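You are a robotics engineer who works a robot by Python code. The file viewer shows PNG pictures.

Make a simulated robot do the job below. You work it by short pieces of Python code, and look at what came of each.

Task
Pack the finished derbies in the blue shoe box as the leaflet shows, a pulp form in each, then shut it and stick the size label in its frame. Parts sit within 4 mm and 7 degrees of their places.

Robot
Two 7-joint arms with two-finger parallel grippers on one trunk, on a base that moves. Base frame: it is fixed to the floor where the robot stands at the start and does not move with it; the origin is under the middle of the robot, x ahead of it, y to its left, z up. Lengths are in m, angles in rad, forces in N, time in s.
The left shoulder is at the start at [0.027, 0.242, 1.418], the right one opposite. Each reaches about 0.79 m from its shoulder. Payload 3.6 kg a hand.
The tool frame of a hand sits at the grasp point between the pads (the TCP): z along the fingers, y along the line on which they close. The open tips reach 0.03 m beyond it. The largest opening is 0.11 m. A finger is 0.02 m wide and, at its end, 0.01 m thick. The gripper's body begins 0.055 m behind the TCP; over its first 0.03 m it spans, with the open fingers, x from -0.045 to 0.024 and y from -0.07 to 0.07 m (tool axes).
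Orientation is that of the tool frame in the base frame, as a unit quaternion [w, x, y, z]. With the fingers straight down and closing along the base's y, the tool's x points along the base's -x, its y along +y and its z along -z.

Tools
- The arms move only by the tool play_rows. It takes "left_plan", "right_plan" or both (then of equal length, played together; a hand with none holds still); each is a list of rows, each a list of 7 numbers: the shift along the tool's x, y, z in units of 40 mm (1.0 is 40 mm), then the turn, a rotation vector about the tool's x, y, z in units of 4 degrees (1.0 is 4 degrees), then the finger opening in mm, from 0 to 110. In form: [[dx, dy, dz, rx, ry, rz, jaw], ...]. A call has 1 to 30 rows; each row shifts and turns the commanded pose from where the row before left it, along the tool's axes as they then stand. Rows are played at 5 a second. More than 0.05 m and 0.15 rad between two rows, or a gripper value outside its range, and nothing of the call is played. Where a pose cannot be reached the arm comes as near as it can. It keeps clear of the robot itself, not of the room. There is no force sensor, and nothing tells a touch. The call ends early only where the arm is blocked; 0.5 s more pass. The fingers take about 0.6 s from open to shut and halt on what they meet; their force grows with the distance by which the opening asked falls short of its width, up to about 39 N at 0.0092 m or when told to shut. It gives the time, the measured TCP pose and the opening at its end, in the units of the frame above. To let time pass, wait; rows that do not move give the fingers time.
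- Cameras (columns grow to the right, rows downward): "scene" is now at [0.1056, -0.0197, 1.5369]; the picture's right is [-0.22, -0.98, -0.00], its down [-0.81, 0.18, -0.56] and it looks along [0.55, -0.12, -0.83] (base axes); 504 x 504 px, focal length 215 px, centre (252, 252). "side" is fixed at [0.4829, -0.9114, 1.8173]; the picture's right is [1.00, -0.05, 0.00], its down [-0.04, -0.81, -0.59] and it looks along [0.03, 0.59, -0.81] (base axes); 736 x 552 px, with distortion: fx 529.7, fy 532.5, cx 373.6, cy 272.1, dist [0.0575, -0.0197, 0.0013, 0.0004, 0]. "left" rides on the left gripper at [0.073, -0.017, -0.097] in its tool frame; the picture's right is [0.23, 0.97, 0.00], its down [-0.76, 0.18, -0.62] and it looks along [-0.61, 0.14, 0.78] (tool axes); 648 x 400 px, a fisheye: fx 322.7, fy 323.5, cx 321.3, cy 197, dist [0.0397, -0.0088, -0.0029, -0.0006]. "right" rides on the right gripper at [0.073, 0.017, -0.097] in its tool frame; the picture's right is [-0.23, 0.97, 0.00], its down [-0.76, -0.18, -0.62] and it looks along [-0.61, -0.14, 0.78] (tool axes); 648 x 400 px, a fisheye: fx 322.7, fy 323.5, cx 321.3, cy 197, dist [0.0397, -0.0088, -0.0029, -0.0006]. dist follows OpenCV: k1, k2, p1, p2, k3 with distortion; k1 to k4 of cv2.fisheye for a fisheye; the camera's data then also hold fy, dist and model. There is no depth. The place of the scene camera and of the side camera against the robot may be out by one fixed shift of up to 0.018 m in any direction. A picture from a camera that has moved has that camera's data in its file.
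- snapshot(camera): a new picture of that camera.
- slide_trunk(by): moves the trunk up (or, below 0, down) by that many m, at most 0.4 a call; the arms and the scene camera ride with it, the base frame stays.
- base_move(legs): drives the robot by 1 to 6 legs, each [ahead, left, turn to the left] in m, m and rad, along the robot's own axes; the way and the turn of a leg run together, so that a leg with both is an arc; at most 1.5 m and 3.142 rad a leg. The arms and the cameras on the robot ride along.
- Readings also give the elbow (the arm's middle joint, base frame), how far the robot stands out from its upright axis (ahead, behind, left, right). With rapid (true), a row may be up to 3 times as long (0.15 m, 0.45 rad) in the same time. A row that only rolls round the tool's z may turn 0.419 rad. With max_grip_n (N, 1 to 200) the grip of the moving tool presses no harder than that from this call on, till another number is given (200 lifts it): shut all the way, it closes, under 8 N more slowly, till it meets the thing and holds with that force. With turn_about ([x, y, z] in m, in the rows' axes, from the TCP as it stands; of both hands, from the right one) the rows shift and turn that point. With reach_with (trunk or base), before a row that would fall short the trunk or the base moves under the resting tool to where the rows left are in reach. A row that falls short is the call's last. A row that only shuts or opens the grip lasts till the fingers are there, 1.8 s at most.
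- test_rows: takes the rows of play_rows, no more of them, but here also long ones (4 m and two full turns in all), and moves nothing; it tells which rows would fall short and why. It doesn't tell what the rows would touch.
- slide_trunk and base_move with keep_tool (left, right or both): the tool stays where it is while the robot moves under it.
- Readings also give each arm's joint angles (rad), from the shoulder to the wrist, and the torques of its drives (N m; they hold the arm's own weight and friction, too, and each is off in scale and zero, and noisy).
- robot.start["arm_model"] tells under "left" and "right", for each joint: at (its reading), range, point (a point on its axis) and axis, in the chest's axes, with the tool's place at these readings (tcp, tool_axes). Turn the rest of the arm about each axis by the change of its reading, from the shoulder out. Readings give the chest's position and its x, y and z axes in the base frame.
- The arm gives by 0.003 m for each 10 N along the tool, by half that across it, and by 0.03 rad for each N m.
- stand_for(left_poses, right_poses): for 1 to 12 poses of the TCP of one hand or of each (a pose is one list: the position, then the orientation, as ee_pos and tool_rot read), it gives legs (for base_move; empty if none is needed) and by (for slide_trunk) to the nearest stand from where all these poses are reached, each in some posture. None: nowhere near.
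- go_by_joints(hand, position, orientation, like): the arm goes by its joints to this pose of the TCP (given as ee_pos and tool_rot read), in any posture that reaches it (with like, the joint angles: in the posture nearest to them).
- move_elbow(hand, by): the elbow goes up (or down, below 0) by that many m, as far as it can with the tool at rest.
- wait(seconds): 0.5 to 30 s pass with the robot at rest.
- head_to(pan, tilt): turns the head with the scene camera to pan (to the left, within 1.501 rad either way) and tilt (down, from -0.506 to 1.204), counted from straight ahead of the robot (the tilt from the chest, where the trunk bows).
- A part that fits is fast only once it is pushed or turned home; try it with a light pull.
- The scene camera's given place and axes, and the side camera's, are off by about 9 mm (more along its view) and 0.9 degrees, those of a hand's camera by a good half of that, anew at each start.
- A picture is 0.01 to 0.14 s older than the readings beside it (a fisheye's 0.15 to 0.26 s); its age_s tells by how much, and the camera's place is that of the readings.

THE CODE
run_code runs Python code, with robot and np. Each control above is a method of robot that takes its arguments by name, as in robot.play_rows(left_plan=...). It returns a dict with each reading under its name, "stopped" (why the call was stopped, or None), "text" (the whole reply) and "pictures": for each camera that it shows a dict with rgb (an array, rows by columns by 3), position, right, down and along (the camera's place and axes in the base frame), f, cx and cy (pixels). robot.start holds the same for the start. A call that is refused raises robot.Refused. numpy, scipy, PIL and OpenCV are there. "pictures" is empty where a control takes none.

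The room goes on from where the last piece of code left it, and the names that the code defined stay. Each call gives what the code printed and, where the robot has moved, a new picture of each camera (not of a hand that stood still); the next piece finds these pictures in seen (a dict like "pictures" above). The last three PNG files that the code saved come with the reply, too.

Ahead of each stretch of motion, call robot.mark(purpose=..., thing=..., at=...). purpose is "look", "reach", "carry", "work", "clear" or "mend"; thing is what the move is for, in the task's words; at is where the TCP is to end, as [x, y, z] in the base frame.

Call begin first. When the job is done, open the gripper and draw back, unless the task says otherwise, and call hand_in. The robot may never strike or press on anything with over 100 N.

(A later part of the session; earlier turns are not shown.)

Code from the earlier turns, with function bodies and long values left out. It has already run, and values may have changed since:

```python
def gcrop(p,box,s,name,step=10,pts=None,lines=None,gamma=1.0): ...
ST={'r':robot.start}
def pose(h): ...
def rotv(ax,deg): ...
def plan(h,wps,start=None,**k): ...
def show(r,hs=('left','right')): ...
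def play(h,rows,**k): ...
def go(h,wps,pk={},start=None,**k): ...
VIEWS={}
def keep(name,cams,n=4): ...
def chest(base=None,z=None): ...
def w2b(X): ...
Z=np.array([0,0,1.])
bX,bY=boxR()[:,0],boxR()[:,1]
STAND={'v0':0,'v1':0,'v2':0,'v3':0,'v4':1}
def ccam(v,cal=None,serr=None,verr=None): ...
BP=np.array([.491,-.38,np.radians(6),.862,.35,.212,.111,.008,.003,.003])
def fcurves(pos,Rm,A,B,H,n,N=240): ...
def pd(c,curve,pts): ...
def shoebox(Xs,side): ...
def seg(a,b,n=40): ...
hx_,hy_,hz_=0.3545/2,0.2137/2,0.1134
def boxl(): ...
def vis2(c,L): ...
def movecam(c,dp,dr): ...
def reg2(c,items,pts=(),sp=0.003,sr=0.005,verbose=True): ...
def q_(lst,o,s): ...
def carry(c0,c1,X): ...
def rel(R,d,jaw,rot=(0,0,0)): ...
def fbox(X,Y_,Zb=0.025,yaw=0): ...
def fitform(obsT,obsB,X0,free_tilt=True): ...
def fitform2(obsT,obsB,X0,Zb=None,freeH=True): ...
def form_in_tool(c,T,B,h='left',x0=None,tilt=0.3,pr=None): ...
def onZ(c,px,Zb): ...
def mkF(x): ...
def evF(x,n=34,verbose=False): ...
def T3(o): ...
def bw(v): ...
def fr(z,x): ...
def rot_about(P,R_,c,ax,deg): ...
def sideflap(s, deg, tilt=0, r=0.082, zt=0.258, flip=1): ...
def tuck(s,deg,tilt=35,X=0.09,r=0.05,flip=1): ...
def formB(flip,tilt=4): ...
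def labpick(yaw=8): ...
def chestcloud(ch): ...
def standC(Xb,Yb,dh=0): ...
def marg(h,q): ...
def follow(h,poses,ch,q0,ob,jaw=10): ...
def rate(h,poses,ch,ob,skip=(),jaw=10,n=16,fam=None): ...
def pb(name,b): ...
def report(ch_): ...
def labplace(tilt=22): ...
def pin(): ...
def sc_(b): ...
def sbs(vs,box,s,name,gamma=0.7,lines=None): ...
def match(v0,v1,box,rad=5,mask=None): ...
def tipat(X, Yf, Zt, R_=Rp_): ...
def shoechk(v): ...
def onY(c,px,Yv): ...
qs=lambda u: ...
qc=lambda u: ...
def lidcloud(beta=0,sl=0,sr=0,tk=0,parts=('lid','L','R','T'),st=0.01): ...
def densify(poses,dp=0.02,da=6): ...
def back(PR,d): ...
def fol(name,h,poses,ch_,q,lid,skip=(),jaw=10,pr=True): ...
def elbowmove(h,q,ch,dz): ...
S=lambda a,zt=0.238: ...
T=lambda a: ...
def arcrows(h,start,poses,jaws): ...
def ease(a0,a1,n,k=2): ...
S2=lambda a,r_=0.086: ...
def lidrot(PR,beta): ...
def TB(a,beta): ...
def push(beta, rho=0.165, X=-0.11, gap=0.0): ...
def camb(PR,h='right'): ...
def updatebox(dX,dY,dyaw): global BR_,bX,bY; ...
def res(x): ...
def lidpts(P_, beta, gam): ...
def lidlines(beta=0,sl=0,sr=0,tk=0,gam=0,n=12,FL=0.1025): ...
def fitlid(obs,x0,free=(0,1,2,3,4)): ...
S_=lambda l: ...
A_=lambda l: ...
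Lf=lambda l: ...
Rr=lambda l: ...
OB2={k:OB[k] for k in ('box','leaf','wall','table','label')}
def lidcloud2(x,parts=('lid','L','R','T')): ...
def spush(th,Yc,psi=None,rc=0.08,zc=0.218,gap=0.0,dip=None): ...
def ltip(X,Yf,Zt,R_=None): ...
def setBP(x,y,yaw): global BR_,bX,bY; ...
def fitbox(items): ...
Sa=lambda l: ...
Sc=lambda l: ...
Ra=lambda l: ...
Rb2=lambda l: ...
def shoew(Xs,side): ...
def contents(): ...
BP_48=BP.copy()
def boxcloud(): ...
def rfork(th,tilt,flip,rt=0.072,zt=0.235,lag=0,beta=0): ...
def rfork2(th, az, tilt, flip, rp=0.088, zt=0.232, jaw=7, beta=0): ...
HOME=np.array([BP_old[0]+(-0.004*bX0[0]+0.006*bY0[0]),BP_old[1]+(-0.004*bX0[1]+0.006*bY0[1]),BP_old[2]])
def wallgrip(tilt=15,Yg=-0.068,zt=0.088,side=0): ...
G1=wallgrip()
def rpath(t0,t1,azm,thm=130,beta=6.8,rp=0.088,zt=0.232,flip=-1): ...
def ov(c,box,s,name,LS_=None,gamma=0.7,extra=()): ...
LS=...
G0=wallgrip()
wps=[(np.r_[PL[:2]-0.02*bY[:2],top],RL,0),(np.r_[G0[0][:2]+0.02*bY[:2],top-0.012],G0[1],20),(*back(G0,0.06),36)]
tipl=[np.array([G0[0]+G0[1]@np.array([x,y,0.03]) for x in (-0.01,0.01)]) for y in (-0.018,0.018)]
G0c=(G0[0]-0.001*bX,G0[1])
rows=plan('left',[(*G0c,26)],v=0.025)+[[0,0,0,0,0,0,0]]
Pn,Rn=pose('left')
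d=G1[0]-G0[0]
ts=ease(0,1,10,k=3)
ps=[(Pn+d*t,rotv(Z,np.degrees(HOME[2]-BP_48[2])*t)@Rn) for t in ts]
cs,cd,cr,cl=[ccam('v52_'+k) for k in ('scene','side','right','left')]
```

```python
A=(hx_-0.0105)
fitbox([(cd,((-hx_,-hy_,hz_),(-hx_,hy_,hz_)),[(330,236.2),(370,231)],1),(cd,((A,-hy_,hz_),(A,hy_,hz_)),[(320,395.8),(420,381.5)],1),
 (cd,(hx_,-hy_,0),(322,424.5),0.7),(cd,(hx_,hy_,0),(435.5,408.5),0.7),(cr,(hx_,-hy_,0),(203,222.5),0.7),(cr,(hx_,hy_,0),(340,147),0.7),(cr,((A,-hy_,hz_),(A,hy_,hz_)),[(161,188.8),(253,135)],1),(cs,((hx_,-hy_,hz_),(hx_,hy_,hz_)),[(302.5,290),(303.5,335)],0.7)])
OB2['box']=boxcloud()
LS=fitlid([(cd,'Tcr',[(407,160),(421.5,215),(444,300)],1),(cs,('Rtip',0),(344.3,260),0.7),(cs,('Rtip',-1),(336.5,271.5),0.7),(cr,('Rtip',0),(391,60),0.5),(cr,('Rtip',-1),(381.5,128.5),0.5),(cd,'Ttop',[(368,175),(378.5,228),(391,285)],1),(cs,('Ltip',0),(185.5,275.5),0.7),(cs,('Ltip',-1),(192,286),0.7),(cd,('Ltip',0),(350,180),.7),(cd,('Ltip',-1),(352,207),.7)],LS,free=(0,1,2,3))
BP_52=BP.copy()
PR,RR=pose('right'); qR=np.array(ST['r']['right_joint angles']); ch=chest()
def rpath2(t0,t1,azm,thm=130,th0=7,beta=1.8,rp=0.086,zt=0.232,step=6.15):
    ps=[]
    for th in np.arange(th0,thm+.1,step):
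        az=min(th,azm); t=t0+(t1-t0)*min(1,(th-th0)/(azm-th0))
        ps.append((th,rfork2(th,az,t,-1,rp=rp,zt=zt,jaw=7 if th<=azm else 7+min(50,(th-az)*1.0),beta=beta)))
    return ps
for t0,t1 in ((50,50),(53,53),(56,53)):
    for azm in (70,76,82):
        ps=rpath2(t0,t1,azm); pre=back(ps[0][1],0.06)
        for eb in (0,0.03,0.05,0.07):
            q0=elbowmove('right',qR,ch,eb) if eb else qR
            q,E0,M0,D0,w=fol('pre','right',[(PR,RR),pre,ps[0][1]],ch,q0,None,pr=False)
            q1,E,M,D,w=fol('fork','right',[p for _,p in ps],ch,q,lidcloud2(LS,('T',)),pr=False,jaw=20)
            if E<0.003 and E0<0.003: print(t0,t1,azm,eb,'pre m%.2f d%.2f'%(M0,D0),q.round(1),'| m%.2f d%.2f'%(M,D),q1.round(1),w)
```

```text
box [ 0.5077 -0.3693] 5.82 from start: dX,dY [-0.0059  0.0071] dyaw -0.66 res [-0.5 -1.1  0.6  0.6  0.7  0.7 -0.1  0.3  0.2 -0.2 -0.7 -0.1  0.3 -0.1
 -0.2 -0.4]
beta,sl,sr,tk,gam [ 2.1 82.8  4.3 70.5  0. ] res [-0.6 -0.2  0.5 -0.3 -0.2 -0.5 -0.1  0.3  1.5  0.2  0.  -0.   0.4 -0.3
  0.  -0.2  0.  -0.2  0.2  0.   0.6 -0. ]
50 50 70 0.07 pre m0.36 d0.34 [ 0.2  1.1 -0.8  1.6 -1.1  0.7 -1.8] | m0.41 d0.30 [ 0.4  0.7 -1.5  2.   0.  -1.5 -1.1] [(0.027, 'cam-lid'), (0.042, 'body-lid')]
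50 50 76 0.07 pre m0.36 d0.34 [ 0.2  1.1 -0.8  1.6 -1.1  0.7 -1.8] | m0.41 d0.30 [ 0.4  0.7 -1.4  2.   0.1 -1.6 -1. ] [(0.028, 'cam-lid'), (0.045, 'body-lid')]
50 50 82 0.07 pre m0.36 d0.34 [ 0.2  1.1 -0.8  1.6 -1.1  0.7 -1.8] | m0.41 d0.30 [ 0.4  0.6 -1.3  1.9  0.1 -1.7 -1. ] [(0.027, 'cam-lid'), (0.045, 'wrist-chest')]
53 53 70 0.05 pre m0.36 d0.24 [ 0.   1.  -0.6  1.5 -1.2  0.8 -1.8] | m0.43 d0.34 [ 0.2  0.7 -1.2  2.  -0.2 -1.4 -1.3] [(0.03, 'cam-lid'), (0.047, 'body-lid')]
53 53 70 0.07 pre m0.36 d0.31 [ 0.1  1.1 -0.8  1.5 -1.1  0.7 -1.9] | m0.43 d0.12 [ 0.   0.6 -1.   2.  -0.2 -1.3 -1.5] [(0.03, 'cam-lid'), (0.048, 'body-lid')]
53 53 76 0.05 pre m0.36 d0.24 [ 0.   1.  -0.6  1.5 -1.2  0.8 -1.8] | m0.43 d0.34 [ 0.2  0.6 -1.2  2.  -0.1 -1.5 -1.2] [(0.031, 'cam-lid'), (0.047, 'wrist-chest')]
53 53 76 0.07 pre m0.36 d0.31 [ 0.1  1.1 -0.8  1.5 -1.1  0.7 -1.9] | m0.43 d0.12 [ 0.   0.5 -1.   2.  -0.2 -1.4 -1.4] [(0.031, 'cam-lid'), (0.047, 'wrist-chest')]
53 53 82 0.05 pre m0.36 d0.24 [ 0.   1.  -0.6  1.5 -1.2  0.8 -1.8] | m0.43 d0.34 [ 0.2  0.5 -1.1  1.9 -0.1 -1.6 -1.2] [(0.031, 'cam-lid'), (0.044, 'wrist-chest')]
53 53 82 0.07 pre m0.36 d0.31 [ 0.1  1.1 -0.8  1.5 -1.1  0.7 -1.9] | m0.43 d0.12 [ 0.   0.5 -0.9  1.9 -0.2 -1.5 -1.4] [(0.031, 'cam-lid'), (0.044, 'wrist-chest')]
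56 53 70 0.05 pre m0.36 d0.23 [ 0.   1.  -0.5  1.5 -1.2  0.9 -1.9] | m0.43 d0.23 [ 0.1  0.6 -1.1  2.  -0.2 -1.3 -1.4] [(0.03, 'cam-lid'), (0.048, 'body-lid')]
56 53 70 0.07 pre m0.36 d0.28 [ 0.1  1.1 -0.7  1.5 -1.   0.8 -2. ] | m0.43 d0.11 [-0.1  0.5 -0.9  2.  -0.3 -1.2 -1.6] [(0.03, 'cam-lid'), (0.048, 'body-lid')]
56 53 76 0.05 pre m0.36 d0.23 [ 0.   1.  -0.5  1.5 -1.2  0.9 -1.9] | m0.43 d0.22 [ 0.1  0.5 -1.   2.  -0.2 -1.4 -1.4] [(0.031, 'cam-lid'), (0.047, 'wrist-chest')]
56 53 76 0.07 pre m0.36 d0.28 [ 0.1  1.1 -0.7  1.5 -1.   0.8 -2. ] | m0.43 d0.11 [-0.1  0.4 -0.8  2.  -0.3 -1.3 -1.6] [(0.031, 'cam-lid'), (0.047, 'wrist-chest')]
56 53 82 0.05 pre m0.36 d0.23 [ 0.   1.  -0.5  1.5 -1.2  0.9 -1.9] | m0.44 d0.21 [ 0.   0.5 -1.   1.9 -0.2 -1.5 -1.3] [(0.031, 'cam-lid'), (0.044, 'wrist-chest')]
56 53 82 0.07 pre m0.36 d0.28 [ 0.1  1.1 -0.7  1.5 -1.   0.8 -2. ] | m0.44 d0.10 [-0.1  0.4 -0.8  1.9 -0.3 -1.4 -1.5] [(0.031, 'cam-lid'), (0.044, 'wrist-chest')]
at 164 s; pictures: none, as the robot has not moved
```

```python
ps=rpath2(56,53,82,th0=5,beta=2.0,step=6.25); pre=back(ps[0][1],0.07)
q,*_=fol('pre','right',[(PR,RR),pre],ch,qR,lidcloud2(LS),jaw=22)
for eb in (0.04,0.06,0.08):
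    q0=elbowmove('right',q,ch,eb); print(eb,q0.round(2))
    q0,*_=fol('in','right',[pre,ps[0][1]],ch,q0,lidcloud2(LS,('T','lid')),jaw=22)
    fol('fork','right',[p for _,p in ps],ch,q0,lidcloud2(LS,('T',)),jaw=20)
robot.mark(purpose='reach',thing='right side flap of the lid',at=[float(v) for v in ps[0][1][0]])
r=go('right',[(*pre,22)],v=0.025,w=0.1)
r=robot.move_elbow(hand='right',by=0.06); show(r,('right',))
```

```text
pre      err 0.0001 lim 0.42 dq 0.16 [-0.2  1.  -0.1  1.5 -1.3  1.2 -2. ] [(0.021, 'fing-lid'), (0.102, 'body-lid')]
0.04 [-0.08  1.19 -0.47  1.5  -0.99  0.98 -2.11]
  in       err 0.0001 lim 0.89 dq 0.05 [ 0.1  1.  -0.6  1.4 -1.1  0.9 -2. ] [(0.065, 'fing-lid'), (0.124, 'fing-box')]
  fork     err 0.0000 lim 0.44 dq 0.14 [-0.   0.4 -0.9  1.9 -0.3 -1.4 -1.4] [(0.032, 'cam-lid'), (0.044, 'wrist-chest')]
0.06 [ 0.08  1.27 -0.73  1.5  -0.79  0.9  -2.2 ]
  in       err 0.0001 lim 0.80 dq 0.04 [ 0.2  1.1 -0.8  1.4 -0.9  0.8 -2.1] [(0.065, 'fing-lid'), (0.124, 'fing-box')]
  fork     err 0.0000 lim 0.44 dq 0.09 [-0.2  0.3 -0.7  1.9 -0.4 -1.3 -1.6] [(0.032, 'cam-lid'), (0.044, 'wrist-chest')]
0.08 [ 0.36  1.33 -1.11  1.5  -0.58  0.85 -2.32]
  in       err 0.0001 lim 0.68 dq 0.05 [ 0.4  1.2 -1.2  1.4 -0.7  0.7 -2.2] [(0.065, 'fing-lid'), (0.124, 'fing-box')]
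  fork     err 0.0000 lim 0.44 dq 0.09 [-0.3  0.  -0.4  1.9 -0.5 -1.  -2. ] [(0.028, 'fore-chest'), (0.032, 'cam-lid')]
t 165.8 stopped: None base [0.1465, -0.4755, 0.44] chest [0.1495, -0.4761, 1.5329]
right [0.6234, -0.6758, 1.1389] [-0.323, 0.614, 0.634, 0.341] open 0.0224 elbow [0.3738, -0.9286, 1.3631] q [-0.22, 1.014, -0.131, 1.504, -1.351, 1.161, -2.011] tq [4.29, 11.23, 5.83, 3.8, 0.65, 0.1, 0.07]
t 166.9 stopped: None base [0.1465, -0.4755, 0.44] chest [0.1503, -0.4747, 1.5336]
right [0.6232, -0.6759, 1.1385] [-0.322, 0.615, 0.633, 0.342] open 0.0224 elbow [0.4159, -0.9392, 1.4224] q [0.019, 1.258, -0.658, 1.504, -0.826, 0.908, -2.189] tq [4.98, 11.95, 5.65, 2.04, 0.56, 0.38, -0.02]
at 167 s; pictures: scene, right, side
```

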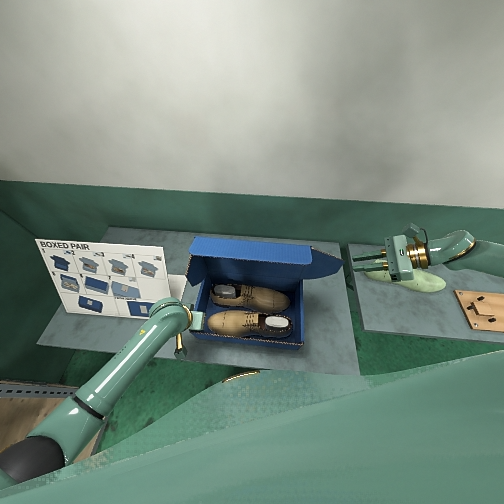

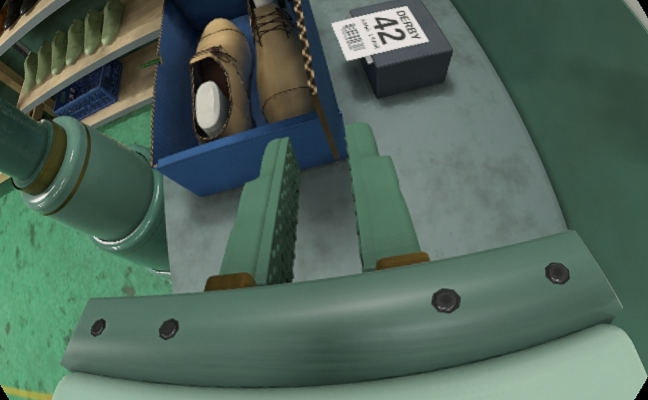

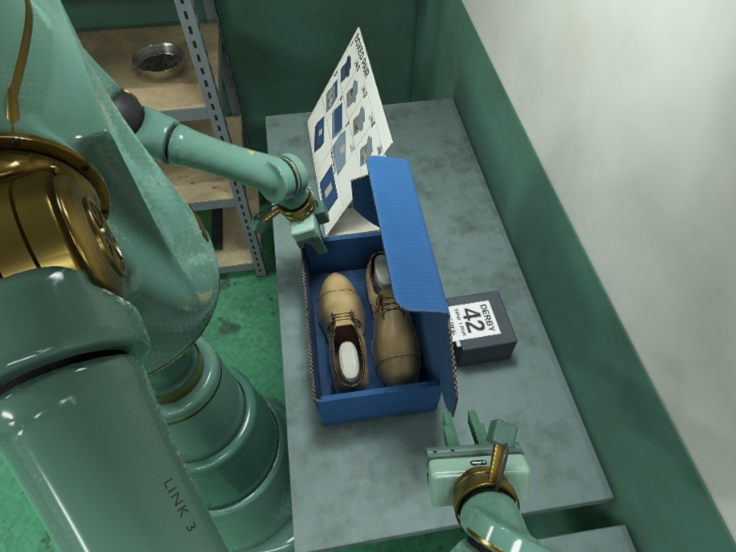

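```python
STAND['v53']=3; keep('v53',['right','side','scene'])
cr=ccam('v53_right'); F0=ps[0][1]
tipl=[np.array([F0[0]+F0[1]@np.array([x,y,z]) for x,z in ((-0.01,0.03),(0.01,0.03),(0.01,0))]) for y in (-0.011,0.011)]
ov(cr,(240,0,400,200),5,'a.png',extra=tipl)
Pn,Rn=pose('right'); qR=np.array(ST['r']['right_joint angles'])
ths=[t for t,_ in ps]; jw=[7 if t<=82 else 7+min(50,(t-82)*1.0) for t in ths]
rows_in=plan('right',[(*F0,18)],v=0.03)+[[0,0,0,0,0,0,7]]
rows_sw=arcrows('right',F0,[p for _,p in ps[1:]],jw[1:])
print(len(rows_in),len(rows_sw),np.round(ths,0))
print(robot.test_rows(right_plan=rows_in+rows_sw)['text'])
q0,*_=fol('in','right',[(Pn,Rn),F0],chest(),qR,lidcloud2(LS,('T','lid')),jaw=22)
fol('fork','right',[p for _,p in ps],chest(),q0,lidcloud2(LS,('T',)),jaw=20)
for t,(P_,R_) in ps[::4]:
    print(round(t),np.round(w2b(P_+0.03*R_[:,2]),3))
```

```text
5 20 [  5.  11.  18.  24.  30.  36.  42.  49.  55.  61.  68.  74.  80.  86.
  92.  99. 105. 111. 118. 124. 130.]
every row is in reach
  in       err 0.0000 lim 0.81 dq 0.05 [ 0.2  1.1 -0.8  1.4 -1.   0.8 -2.1] [(0.065, 'fing-lid'), (0.124, 'fing-box')]
  fork     err 0.0000 lim 0.44 dq 0.10 [-0.2  0.3 -0.7  1.9 -0.4 -1.3 -1.6] [(0.032, 'cam-lid'), (0.044, 'wrist-chest')]
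5 [0.233 0.095 0.232]
30 [0.224 0.066 0.231]
55 [0.203 0.044 0.23 ]
80 [0.175 0.032 0.23 ]
105 [0.132 0.031 0.229]
130 [0.092 0.042 0.23 ]
at 167 s; pictures: scene, side, a.png
```

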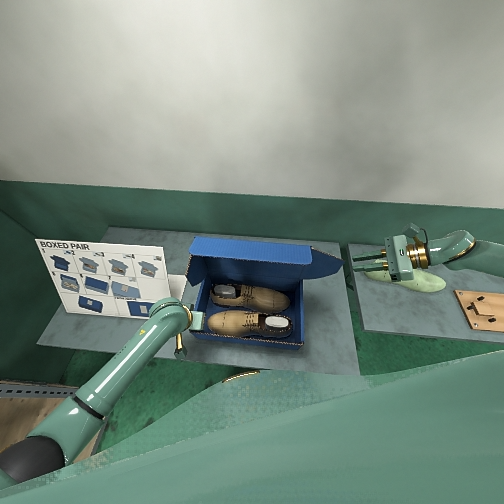

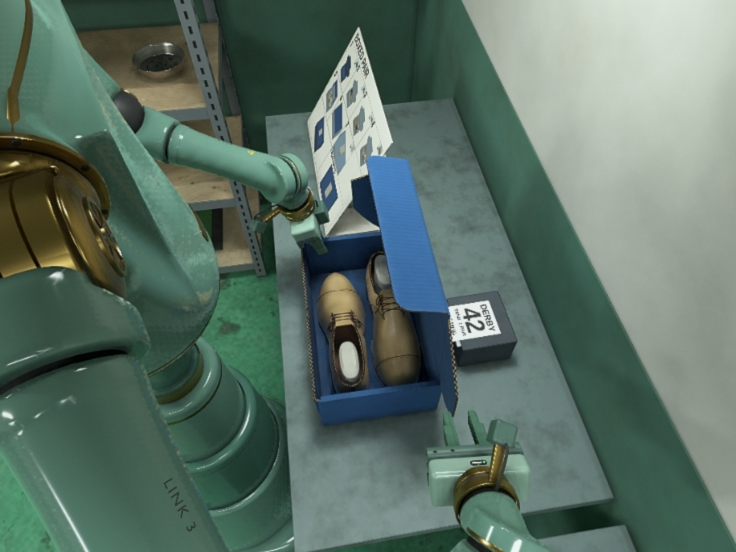

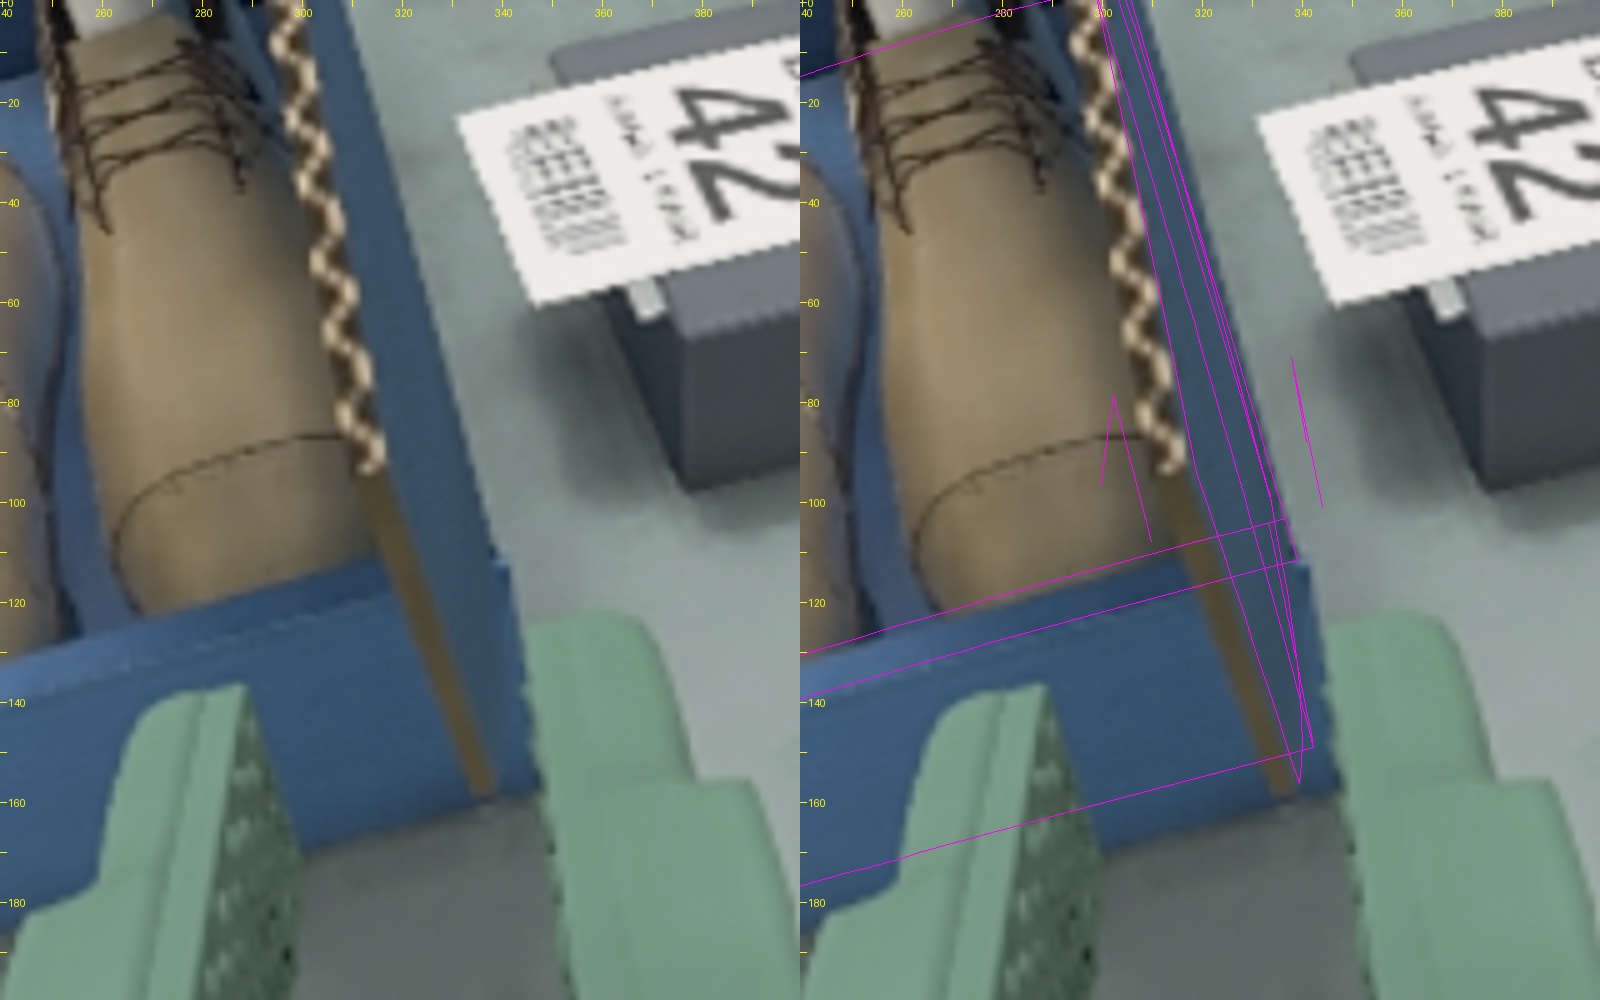

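```python
robot.mark(purpose='reach',thing='right side flap of the lid',at=[float(v) for v in F0[0]])
F0s=(F0[0]-0.0015*bY,F0[1])
rows_in=plan('right',[(*F0s,20)],v=0.03)+[[0,0,0,0,0,0,7]]
r=play('right',rows_in)
robot.mark(purpose='work',thing='right side flap: fold it inward',at=[float(v) for v in ps[-1][1][0]])
r=play('right',arcrows('right',F0s,[p for _,p in ps[1:13]],jw[1:13]))
STAND['v54']=3; keep('v54',['right','side','scene'])
cs,cd,cr=[ccam('v54_'+k) for k in ('scene','side','right')]
LS1=LS.copy(); LS1[2]=77
ov(cd,(280,140,470,440),3.7,'a.png',LS1); ov(cs,(160,210,370,370),4.5,'b.png',LS1); ov(cr,(100,0,500,260),2.3,'c.png',LS1)
```

```text
t 168.7 stopped: None base [0.1465, -0.4755, 0.44] chest [0.1501, -0.4749, 1.5336]
right [0.6253, -0.6158, 1.0981] [-0.327, 0.613, 0.634, 0.341] open 0.0064 elbow [0.4267, -0.9044, 1.3712] q [0.166, 1.07, -0.763, 1.433, -0.991, 0.841, -2.059] tq [7.0, 9.94, 5.51, 2.78, 0.57, 0.26, -0.01]
t 171.5 stopped: None base [0.1466, -0.4755, 0.44] chest [0.1499, -0.4745, 1.5332]
right [0.5348, -0.5475, 1.0977] [-0.061, 0.878, 0.125, 0.458] open 0.0069 elbow [0.2886, -0.8541, 1.2702] q [-0.293, 0.599, -0.668, 2.061, -0.351, -1.192, -1.511] tq [2.49, 2.34, 1.52, 6.52, -0.6, 0.05, -0.01]
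at 172 s; pictures: scene, right, side, a.png, b.png, c.png
```

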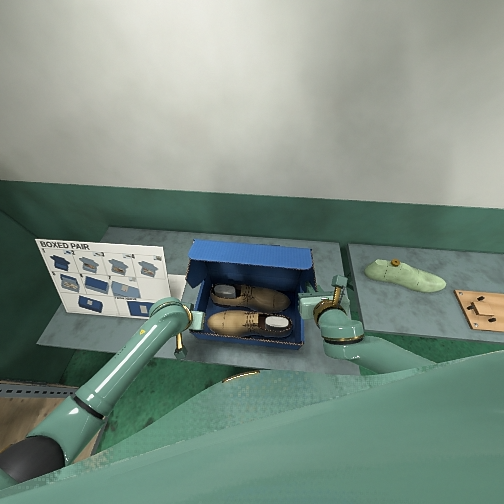

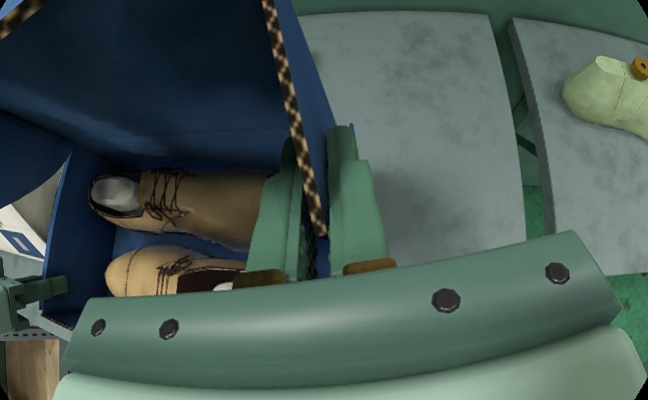

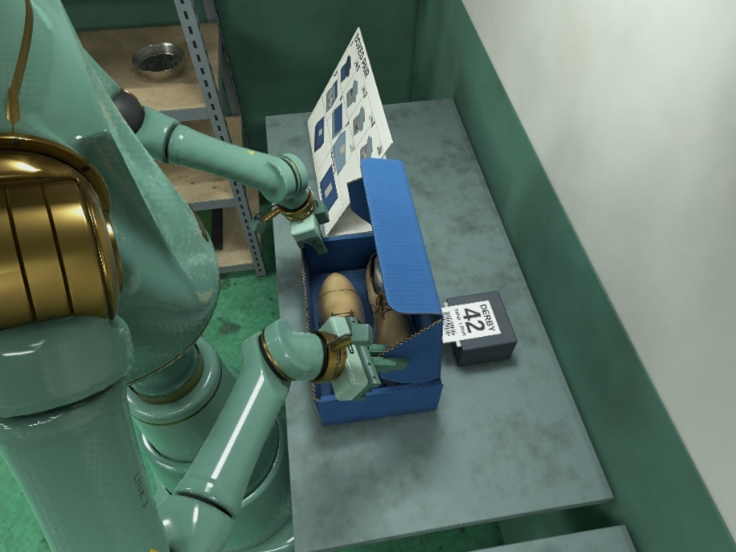

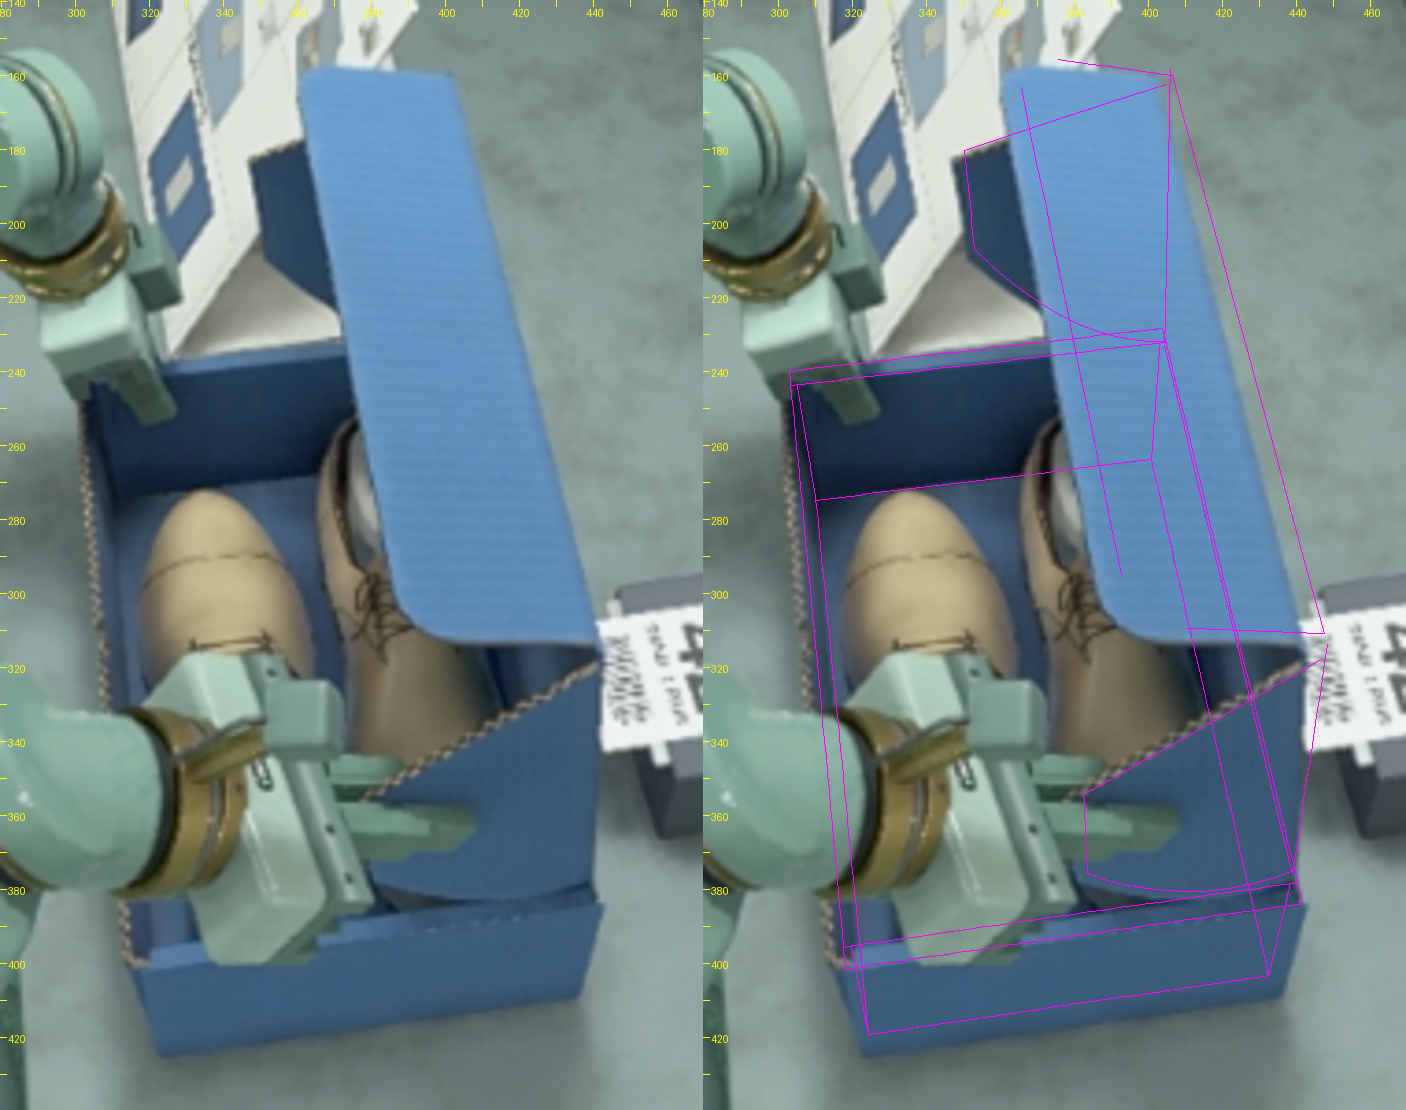

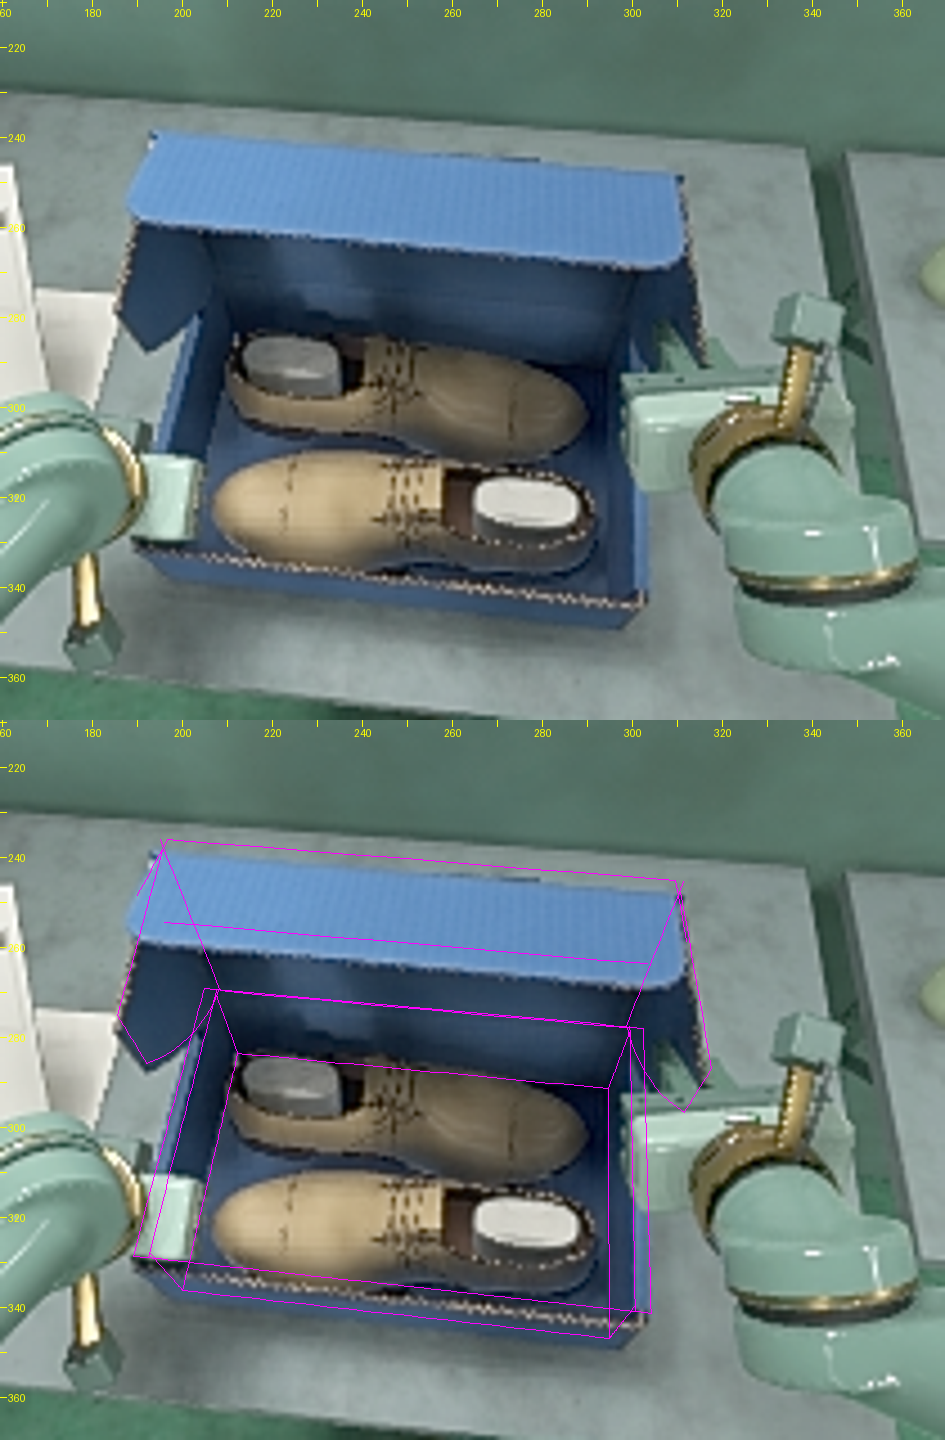

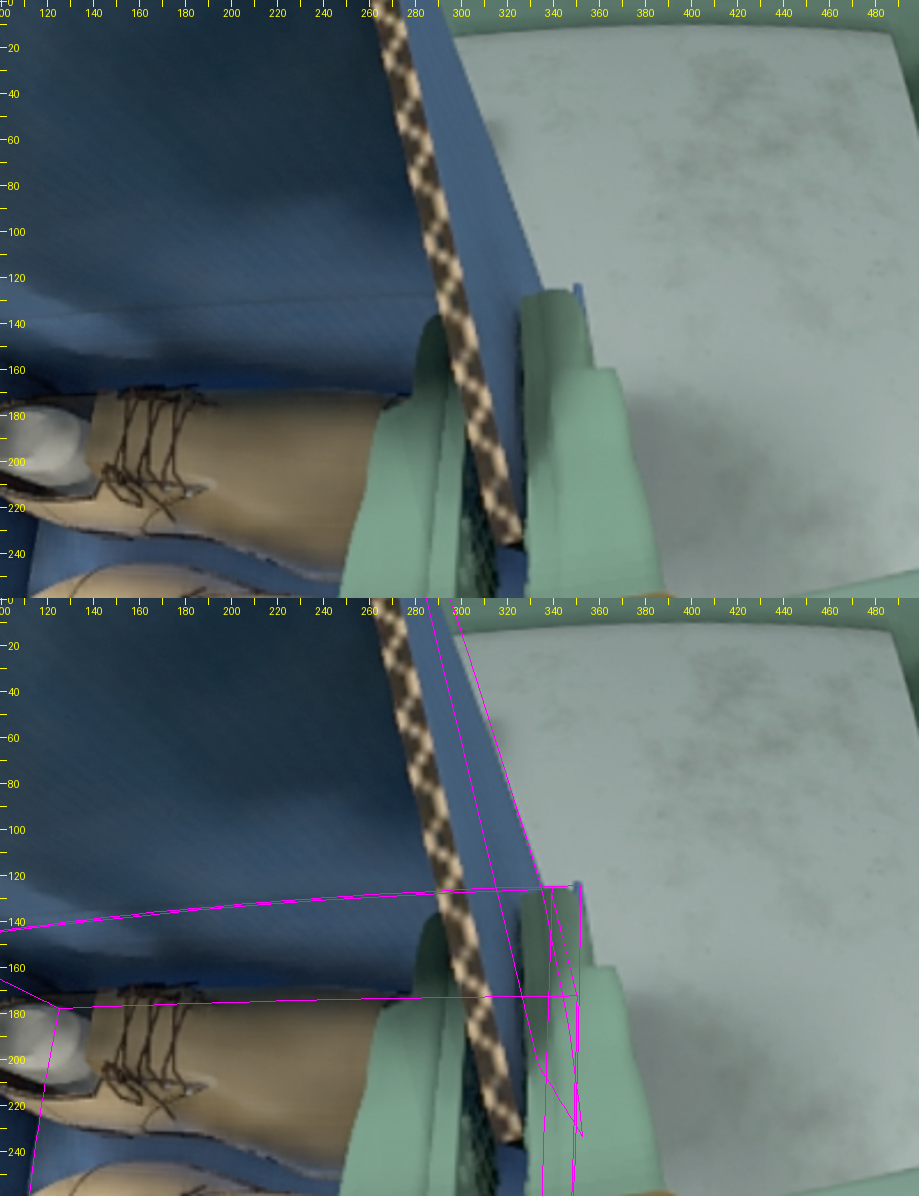

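```python
r=play('right',arcrows('right',ps[12][1],[p for _,p in ps[13:20]],jw[13:20]))
STAND['v55']=3; keep('v55',['right','side','scene'])
cs,cd,cr=[ccam('v55_'+k) for k in ('scene','side','right')]
LS1=LS.copy(); LS1[2]=126; LS1[0]=3
ov(cd,(280,140,470,440),3.7,'a.png',LS1); ov(cs,(160,210,370,370),4.5,'b.png',LS1); ov(cr,(150,0,550,300),2.3,'c.png',LS1)
```

```text
t 173.4 stopped: None base [0.1465, -0.4755, 0.44] chest [0.1498, -0.4749, 1.5332]
right [0.532, -0.4733, 1.0985] [-0.053, 0.881, 0.106, 0.457] open 0.049 elbow [0.282, -0.7797, 1.2358] q [-0.169, 0.354, -0.733, 1.946, -0.361, -1.312, -1.571] tq [4.11, -0.22, 0.78, 7.42, -0.45, 0.38, -0.04]
at 173 s; pictures: scene, right, side, a.png, b.png, c.png
```

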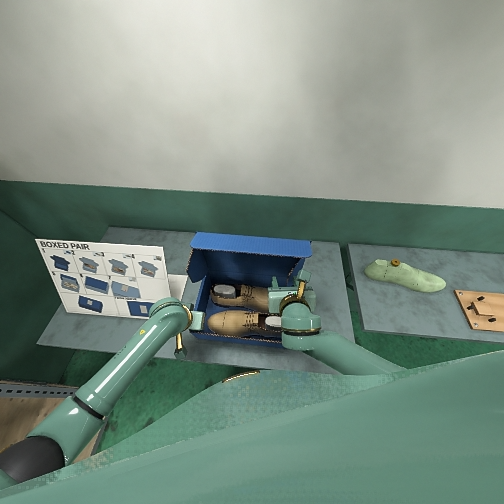

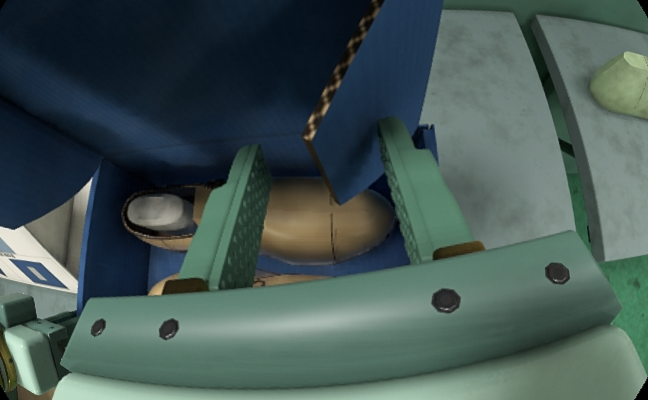

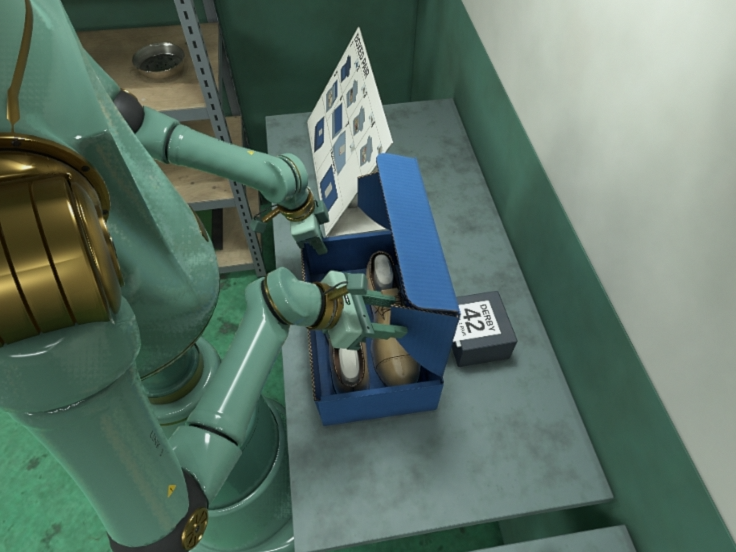

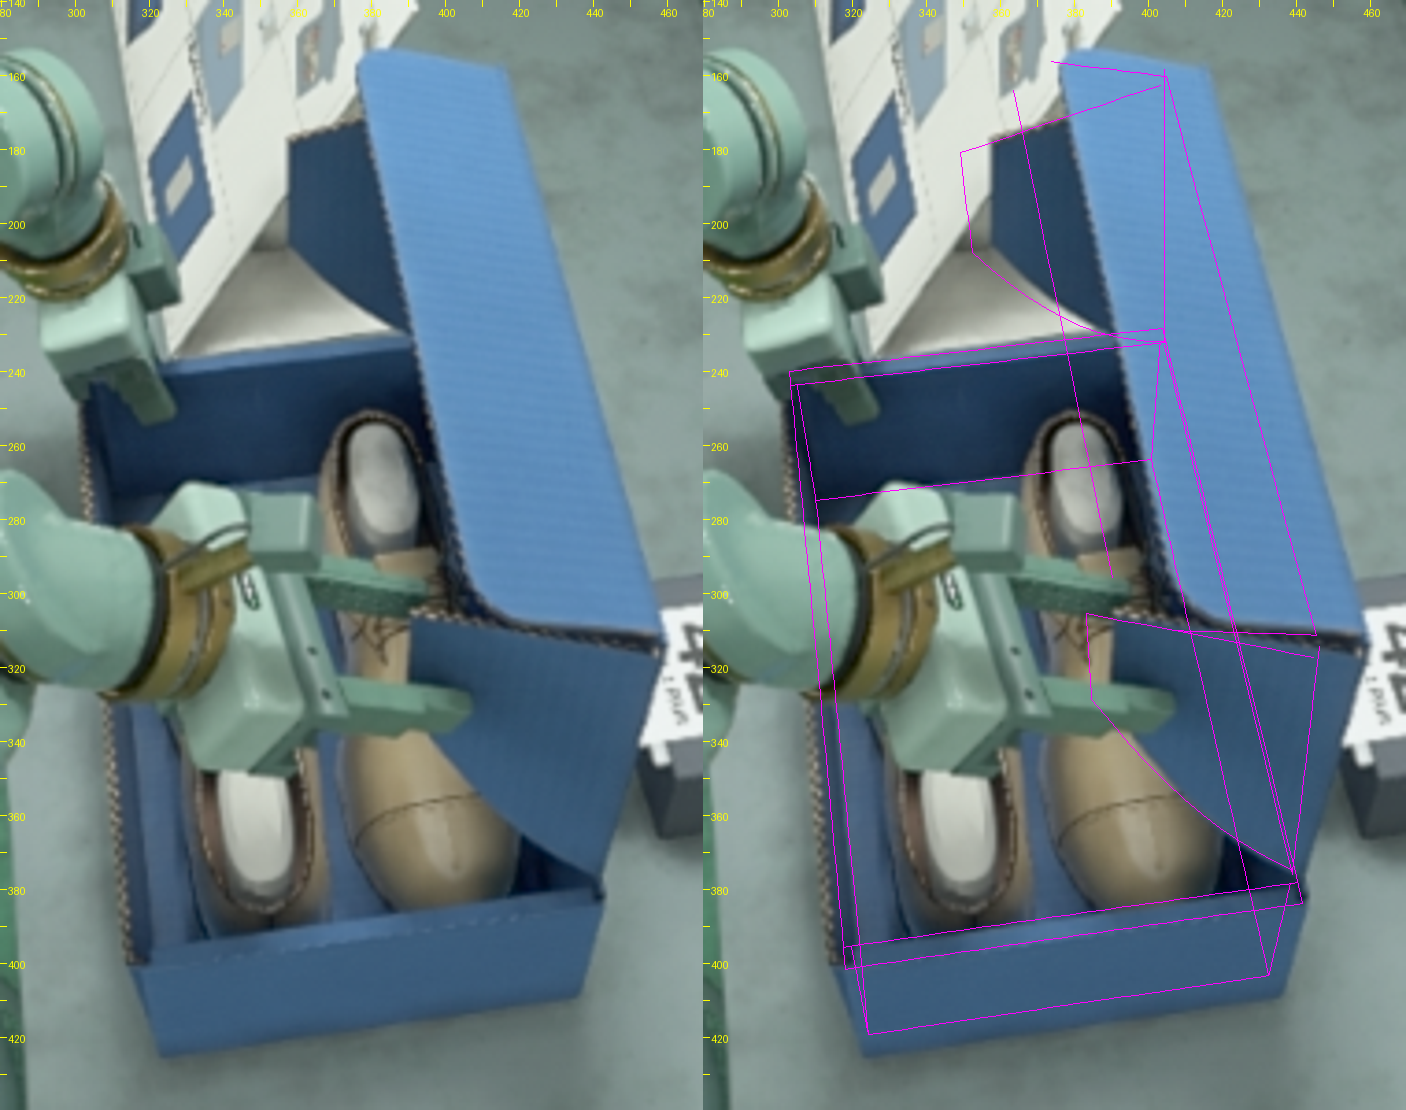

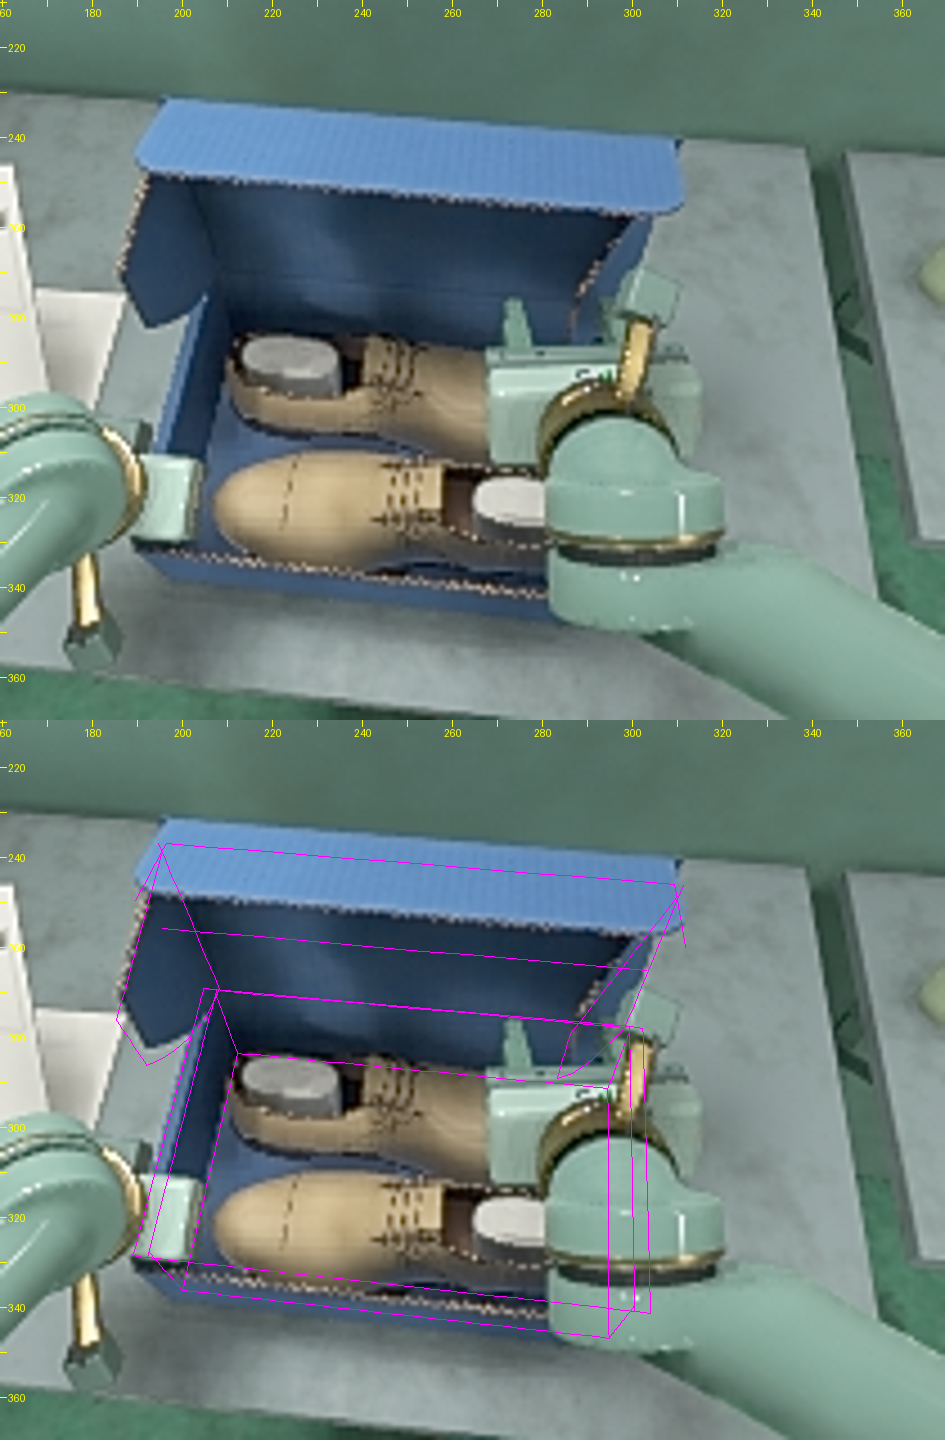

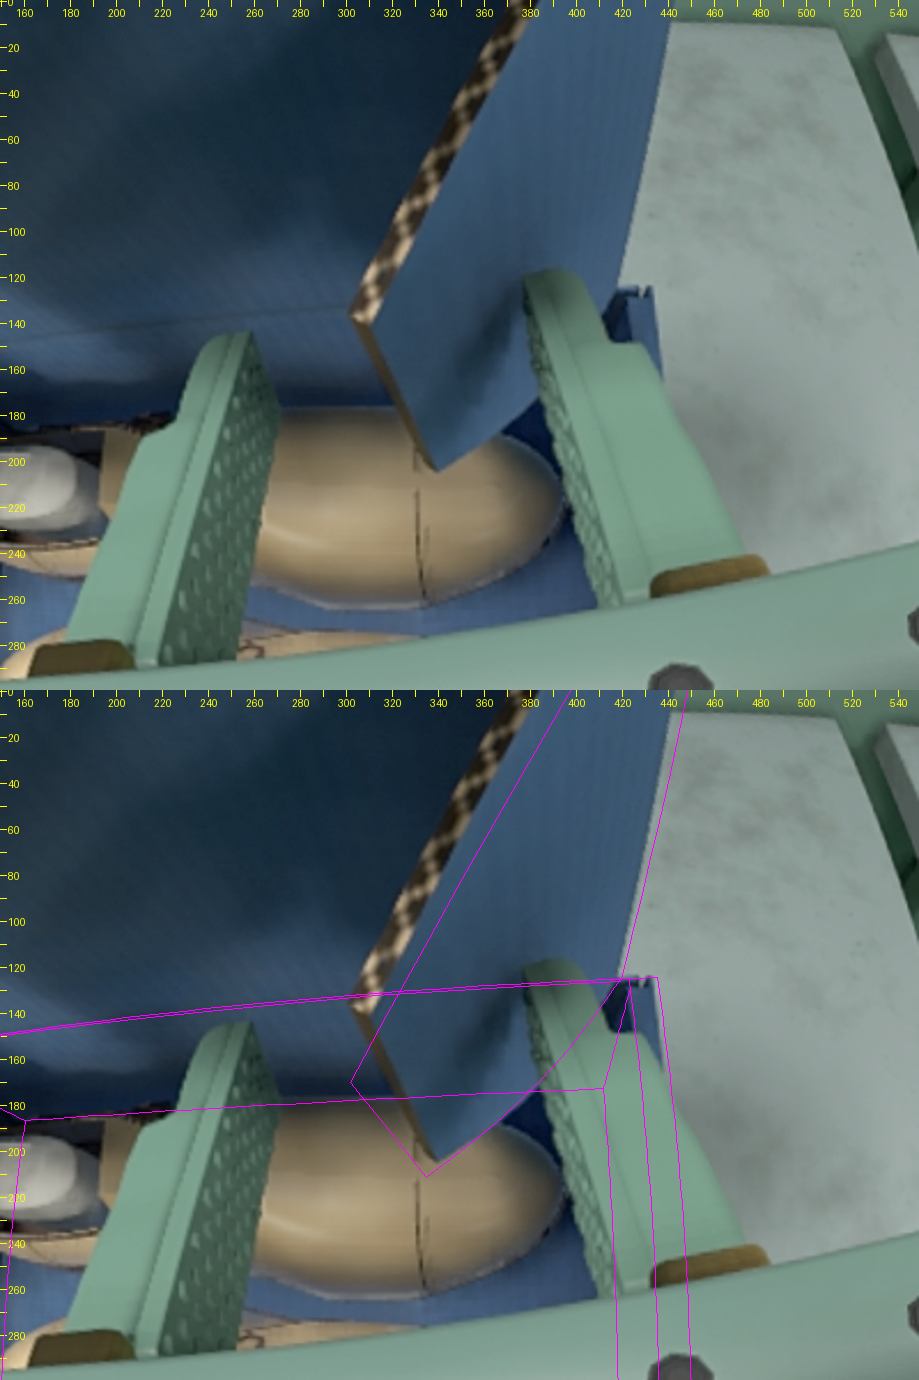

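```python
LS55=fitlid([(cd,'Tcr',[(416.5,160),(432,215),(455,300)],1),(cr,('Rtip',0),(306,138),0.5),(cr,('Rtip',-1),(339,203),0.5),(cr,'Rtop',[(375,0),(340,70)],0.5),(cd,('Rtip',0),(390,305.5),1),(cd,'Ttop',[(378,175),(390,228),(402,285)],1),(cs,('Ltip',0),(186,270.5),0.7),(cs,('Ltip',-1),(192,282.5),0.7),(cd,('Ltip',0),(357,177.5),.7),(cd,('Ltip',-1),(358,206),.7),(cr,'H',[(150,146.5),(280,134.5)],0.7)],[-2,83,122,72,0])
ov(cr,(150,0,550,300),2.3,'c.png',LS55)
for v in sorted(set(k.split('_')[0] for k in VIEWS if k[1:3] in ('38','39','40','41','42','43','44','45'))): print(v,[k for k in VIEWS if k.startswith(v+'_')])
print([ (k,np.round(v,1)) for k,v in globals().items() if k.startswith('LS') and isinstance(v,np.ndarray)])
```

```text
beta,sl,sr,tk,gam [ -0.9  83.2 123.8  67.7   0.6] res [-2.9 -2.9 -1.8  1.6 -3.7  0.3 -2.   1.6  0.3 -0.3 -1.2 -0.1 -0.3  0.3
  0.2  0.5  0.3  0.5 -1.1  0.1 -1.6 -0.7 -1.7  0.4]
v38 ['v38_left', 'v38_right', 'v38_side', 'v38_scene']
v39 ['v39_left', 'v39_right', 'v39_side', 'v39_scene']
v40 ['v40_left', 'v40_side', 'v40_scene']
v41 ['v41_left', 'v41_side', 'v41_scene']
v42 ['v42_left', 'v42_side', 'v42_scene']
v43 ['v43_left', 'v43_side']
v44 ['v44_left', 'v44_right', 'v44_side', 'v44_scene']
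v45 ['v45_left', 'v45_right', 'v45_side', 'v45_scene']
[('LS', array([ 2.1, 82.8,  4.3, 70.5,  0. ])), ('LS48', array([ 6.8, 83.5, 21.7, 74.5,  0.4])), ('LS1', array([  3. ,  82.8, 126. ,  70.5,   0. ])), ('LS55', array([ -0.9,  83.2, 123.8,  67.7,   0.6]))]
at 173 s; pictures: c.png
```

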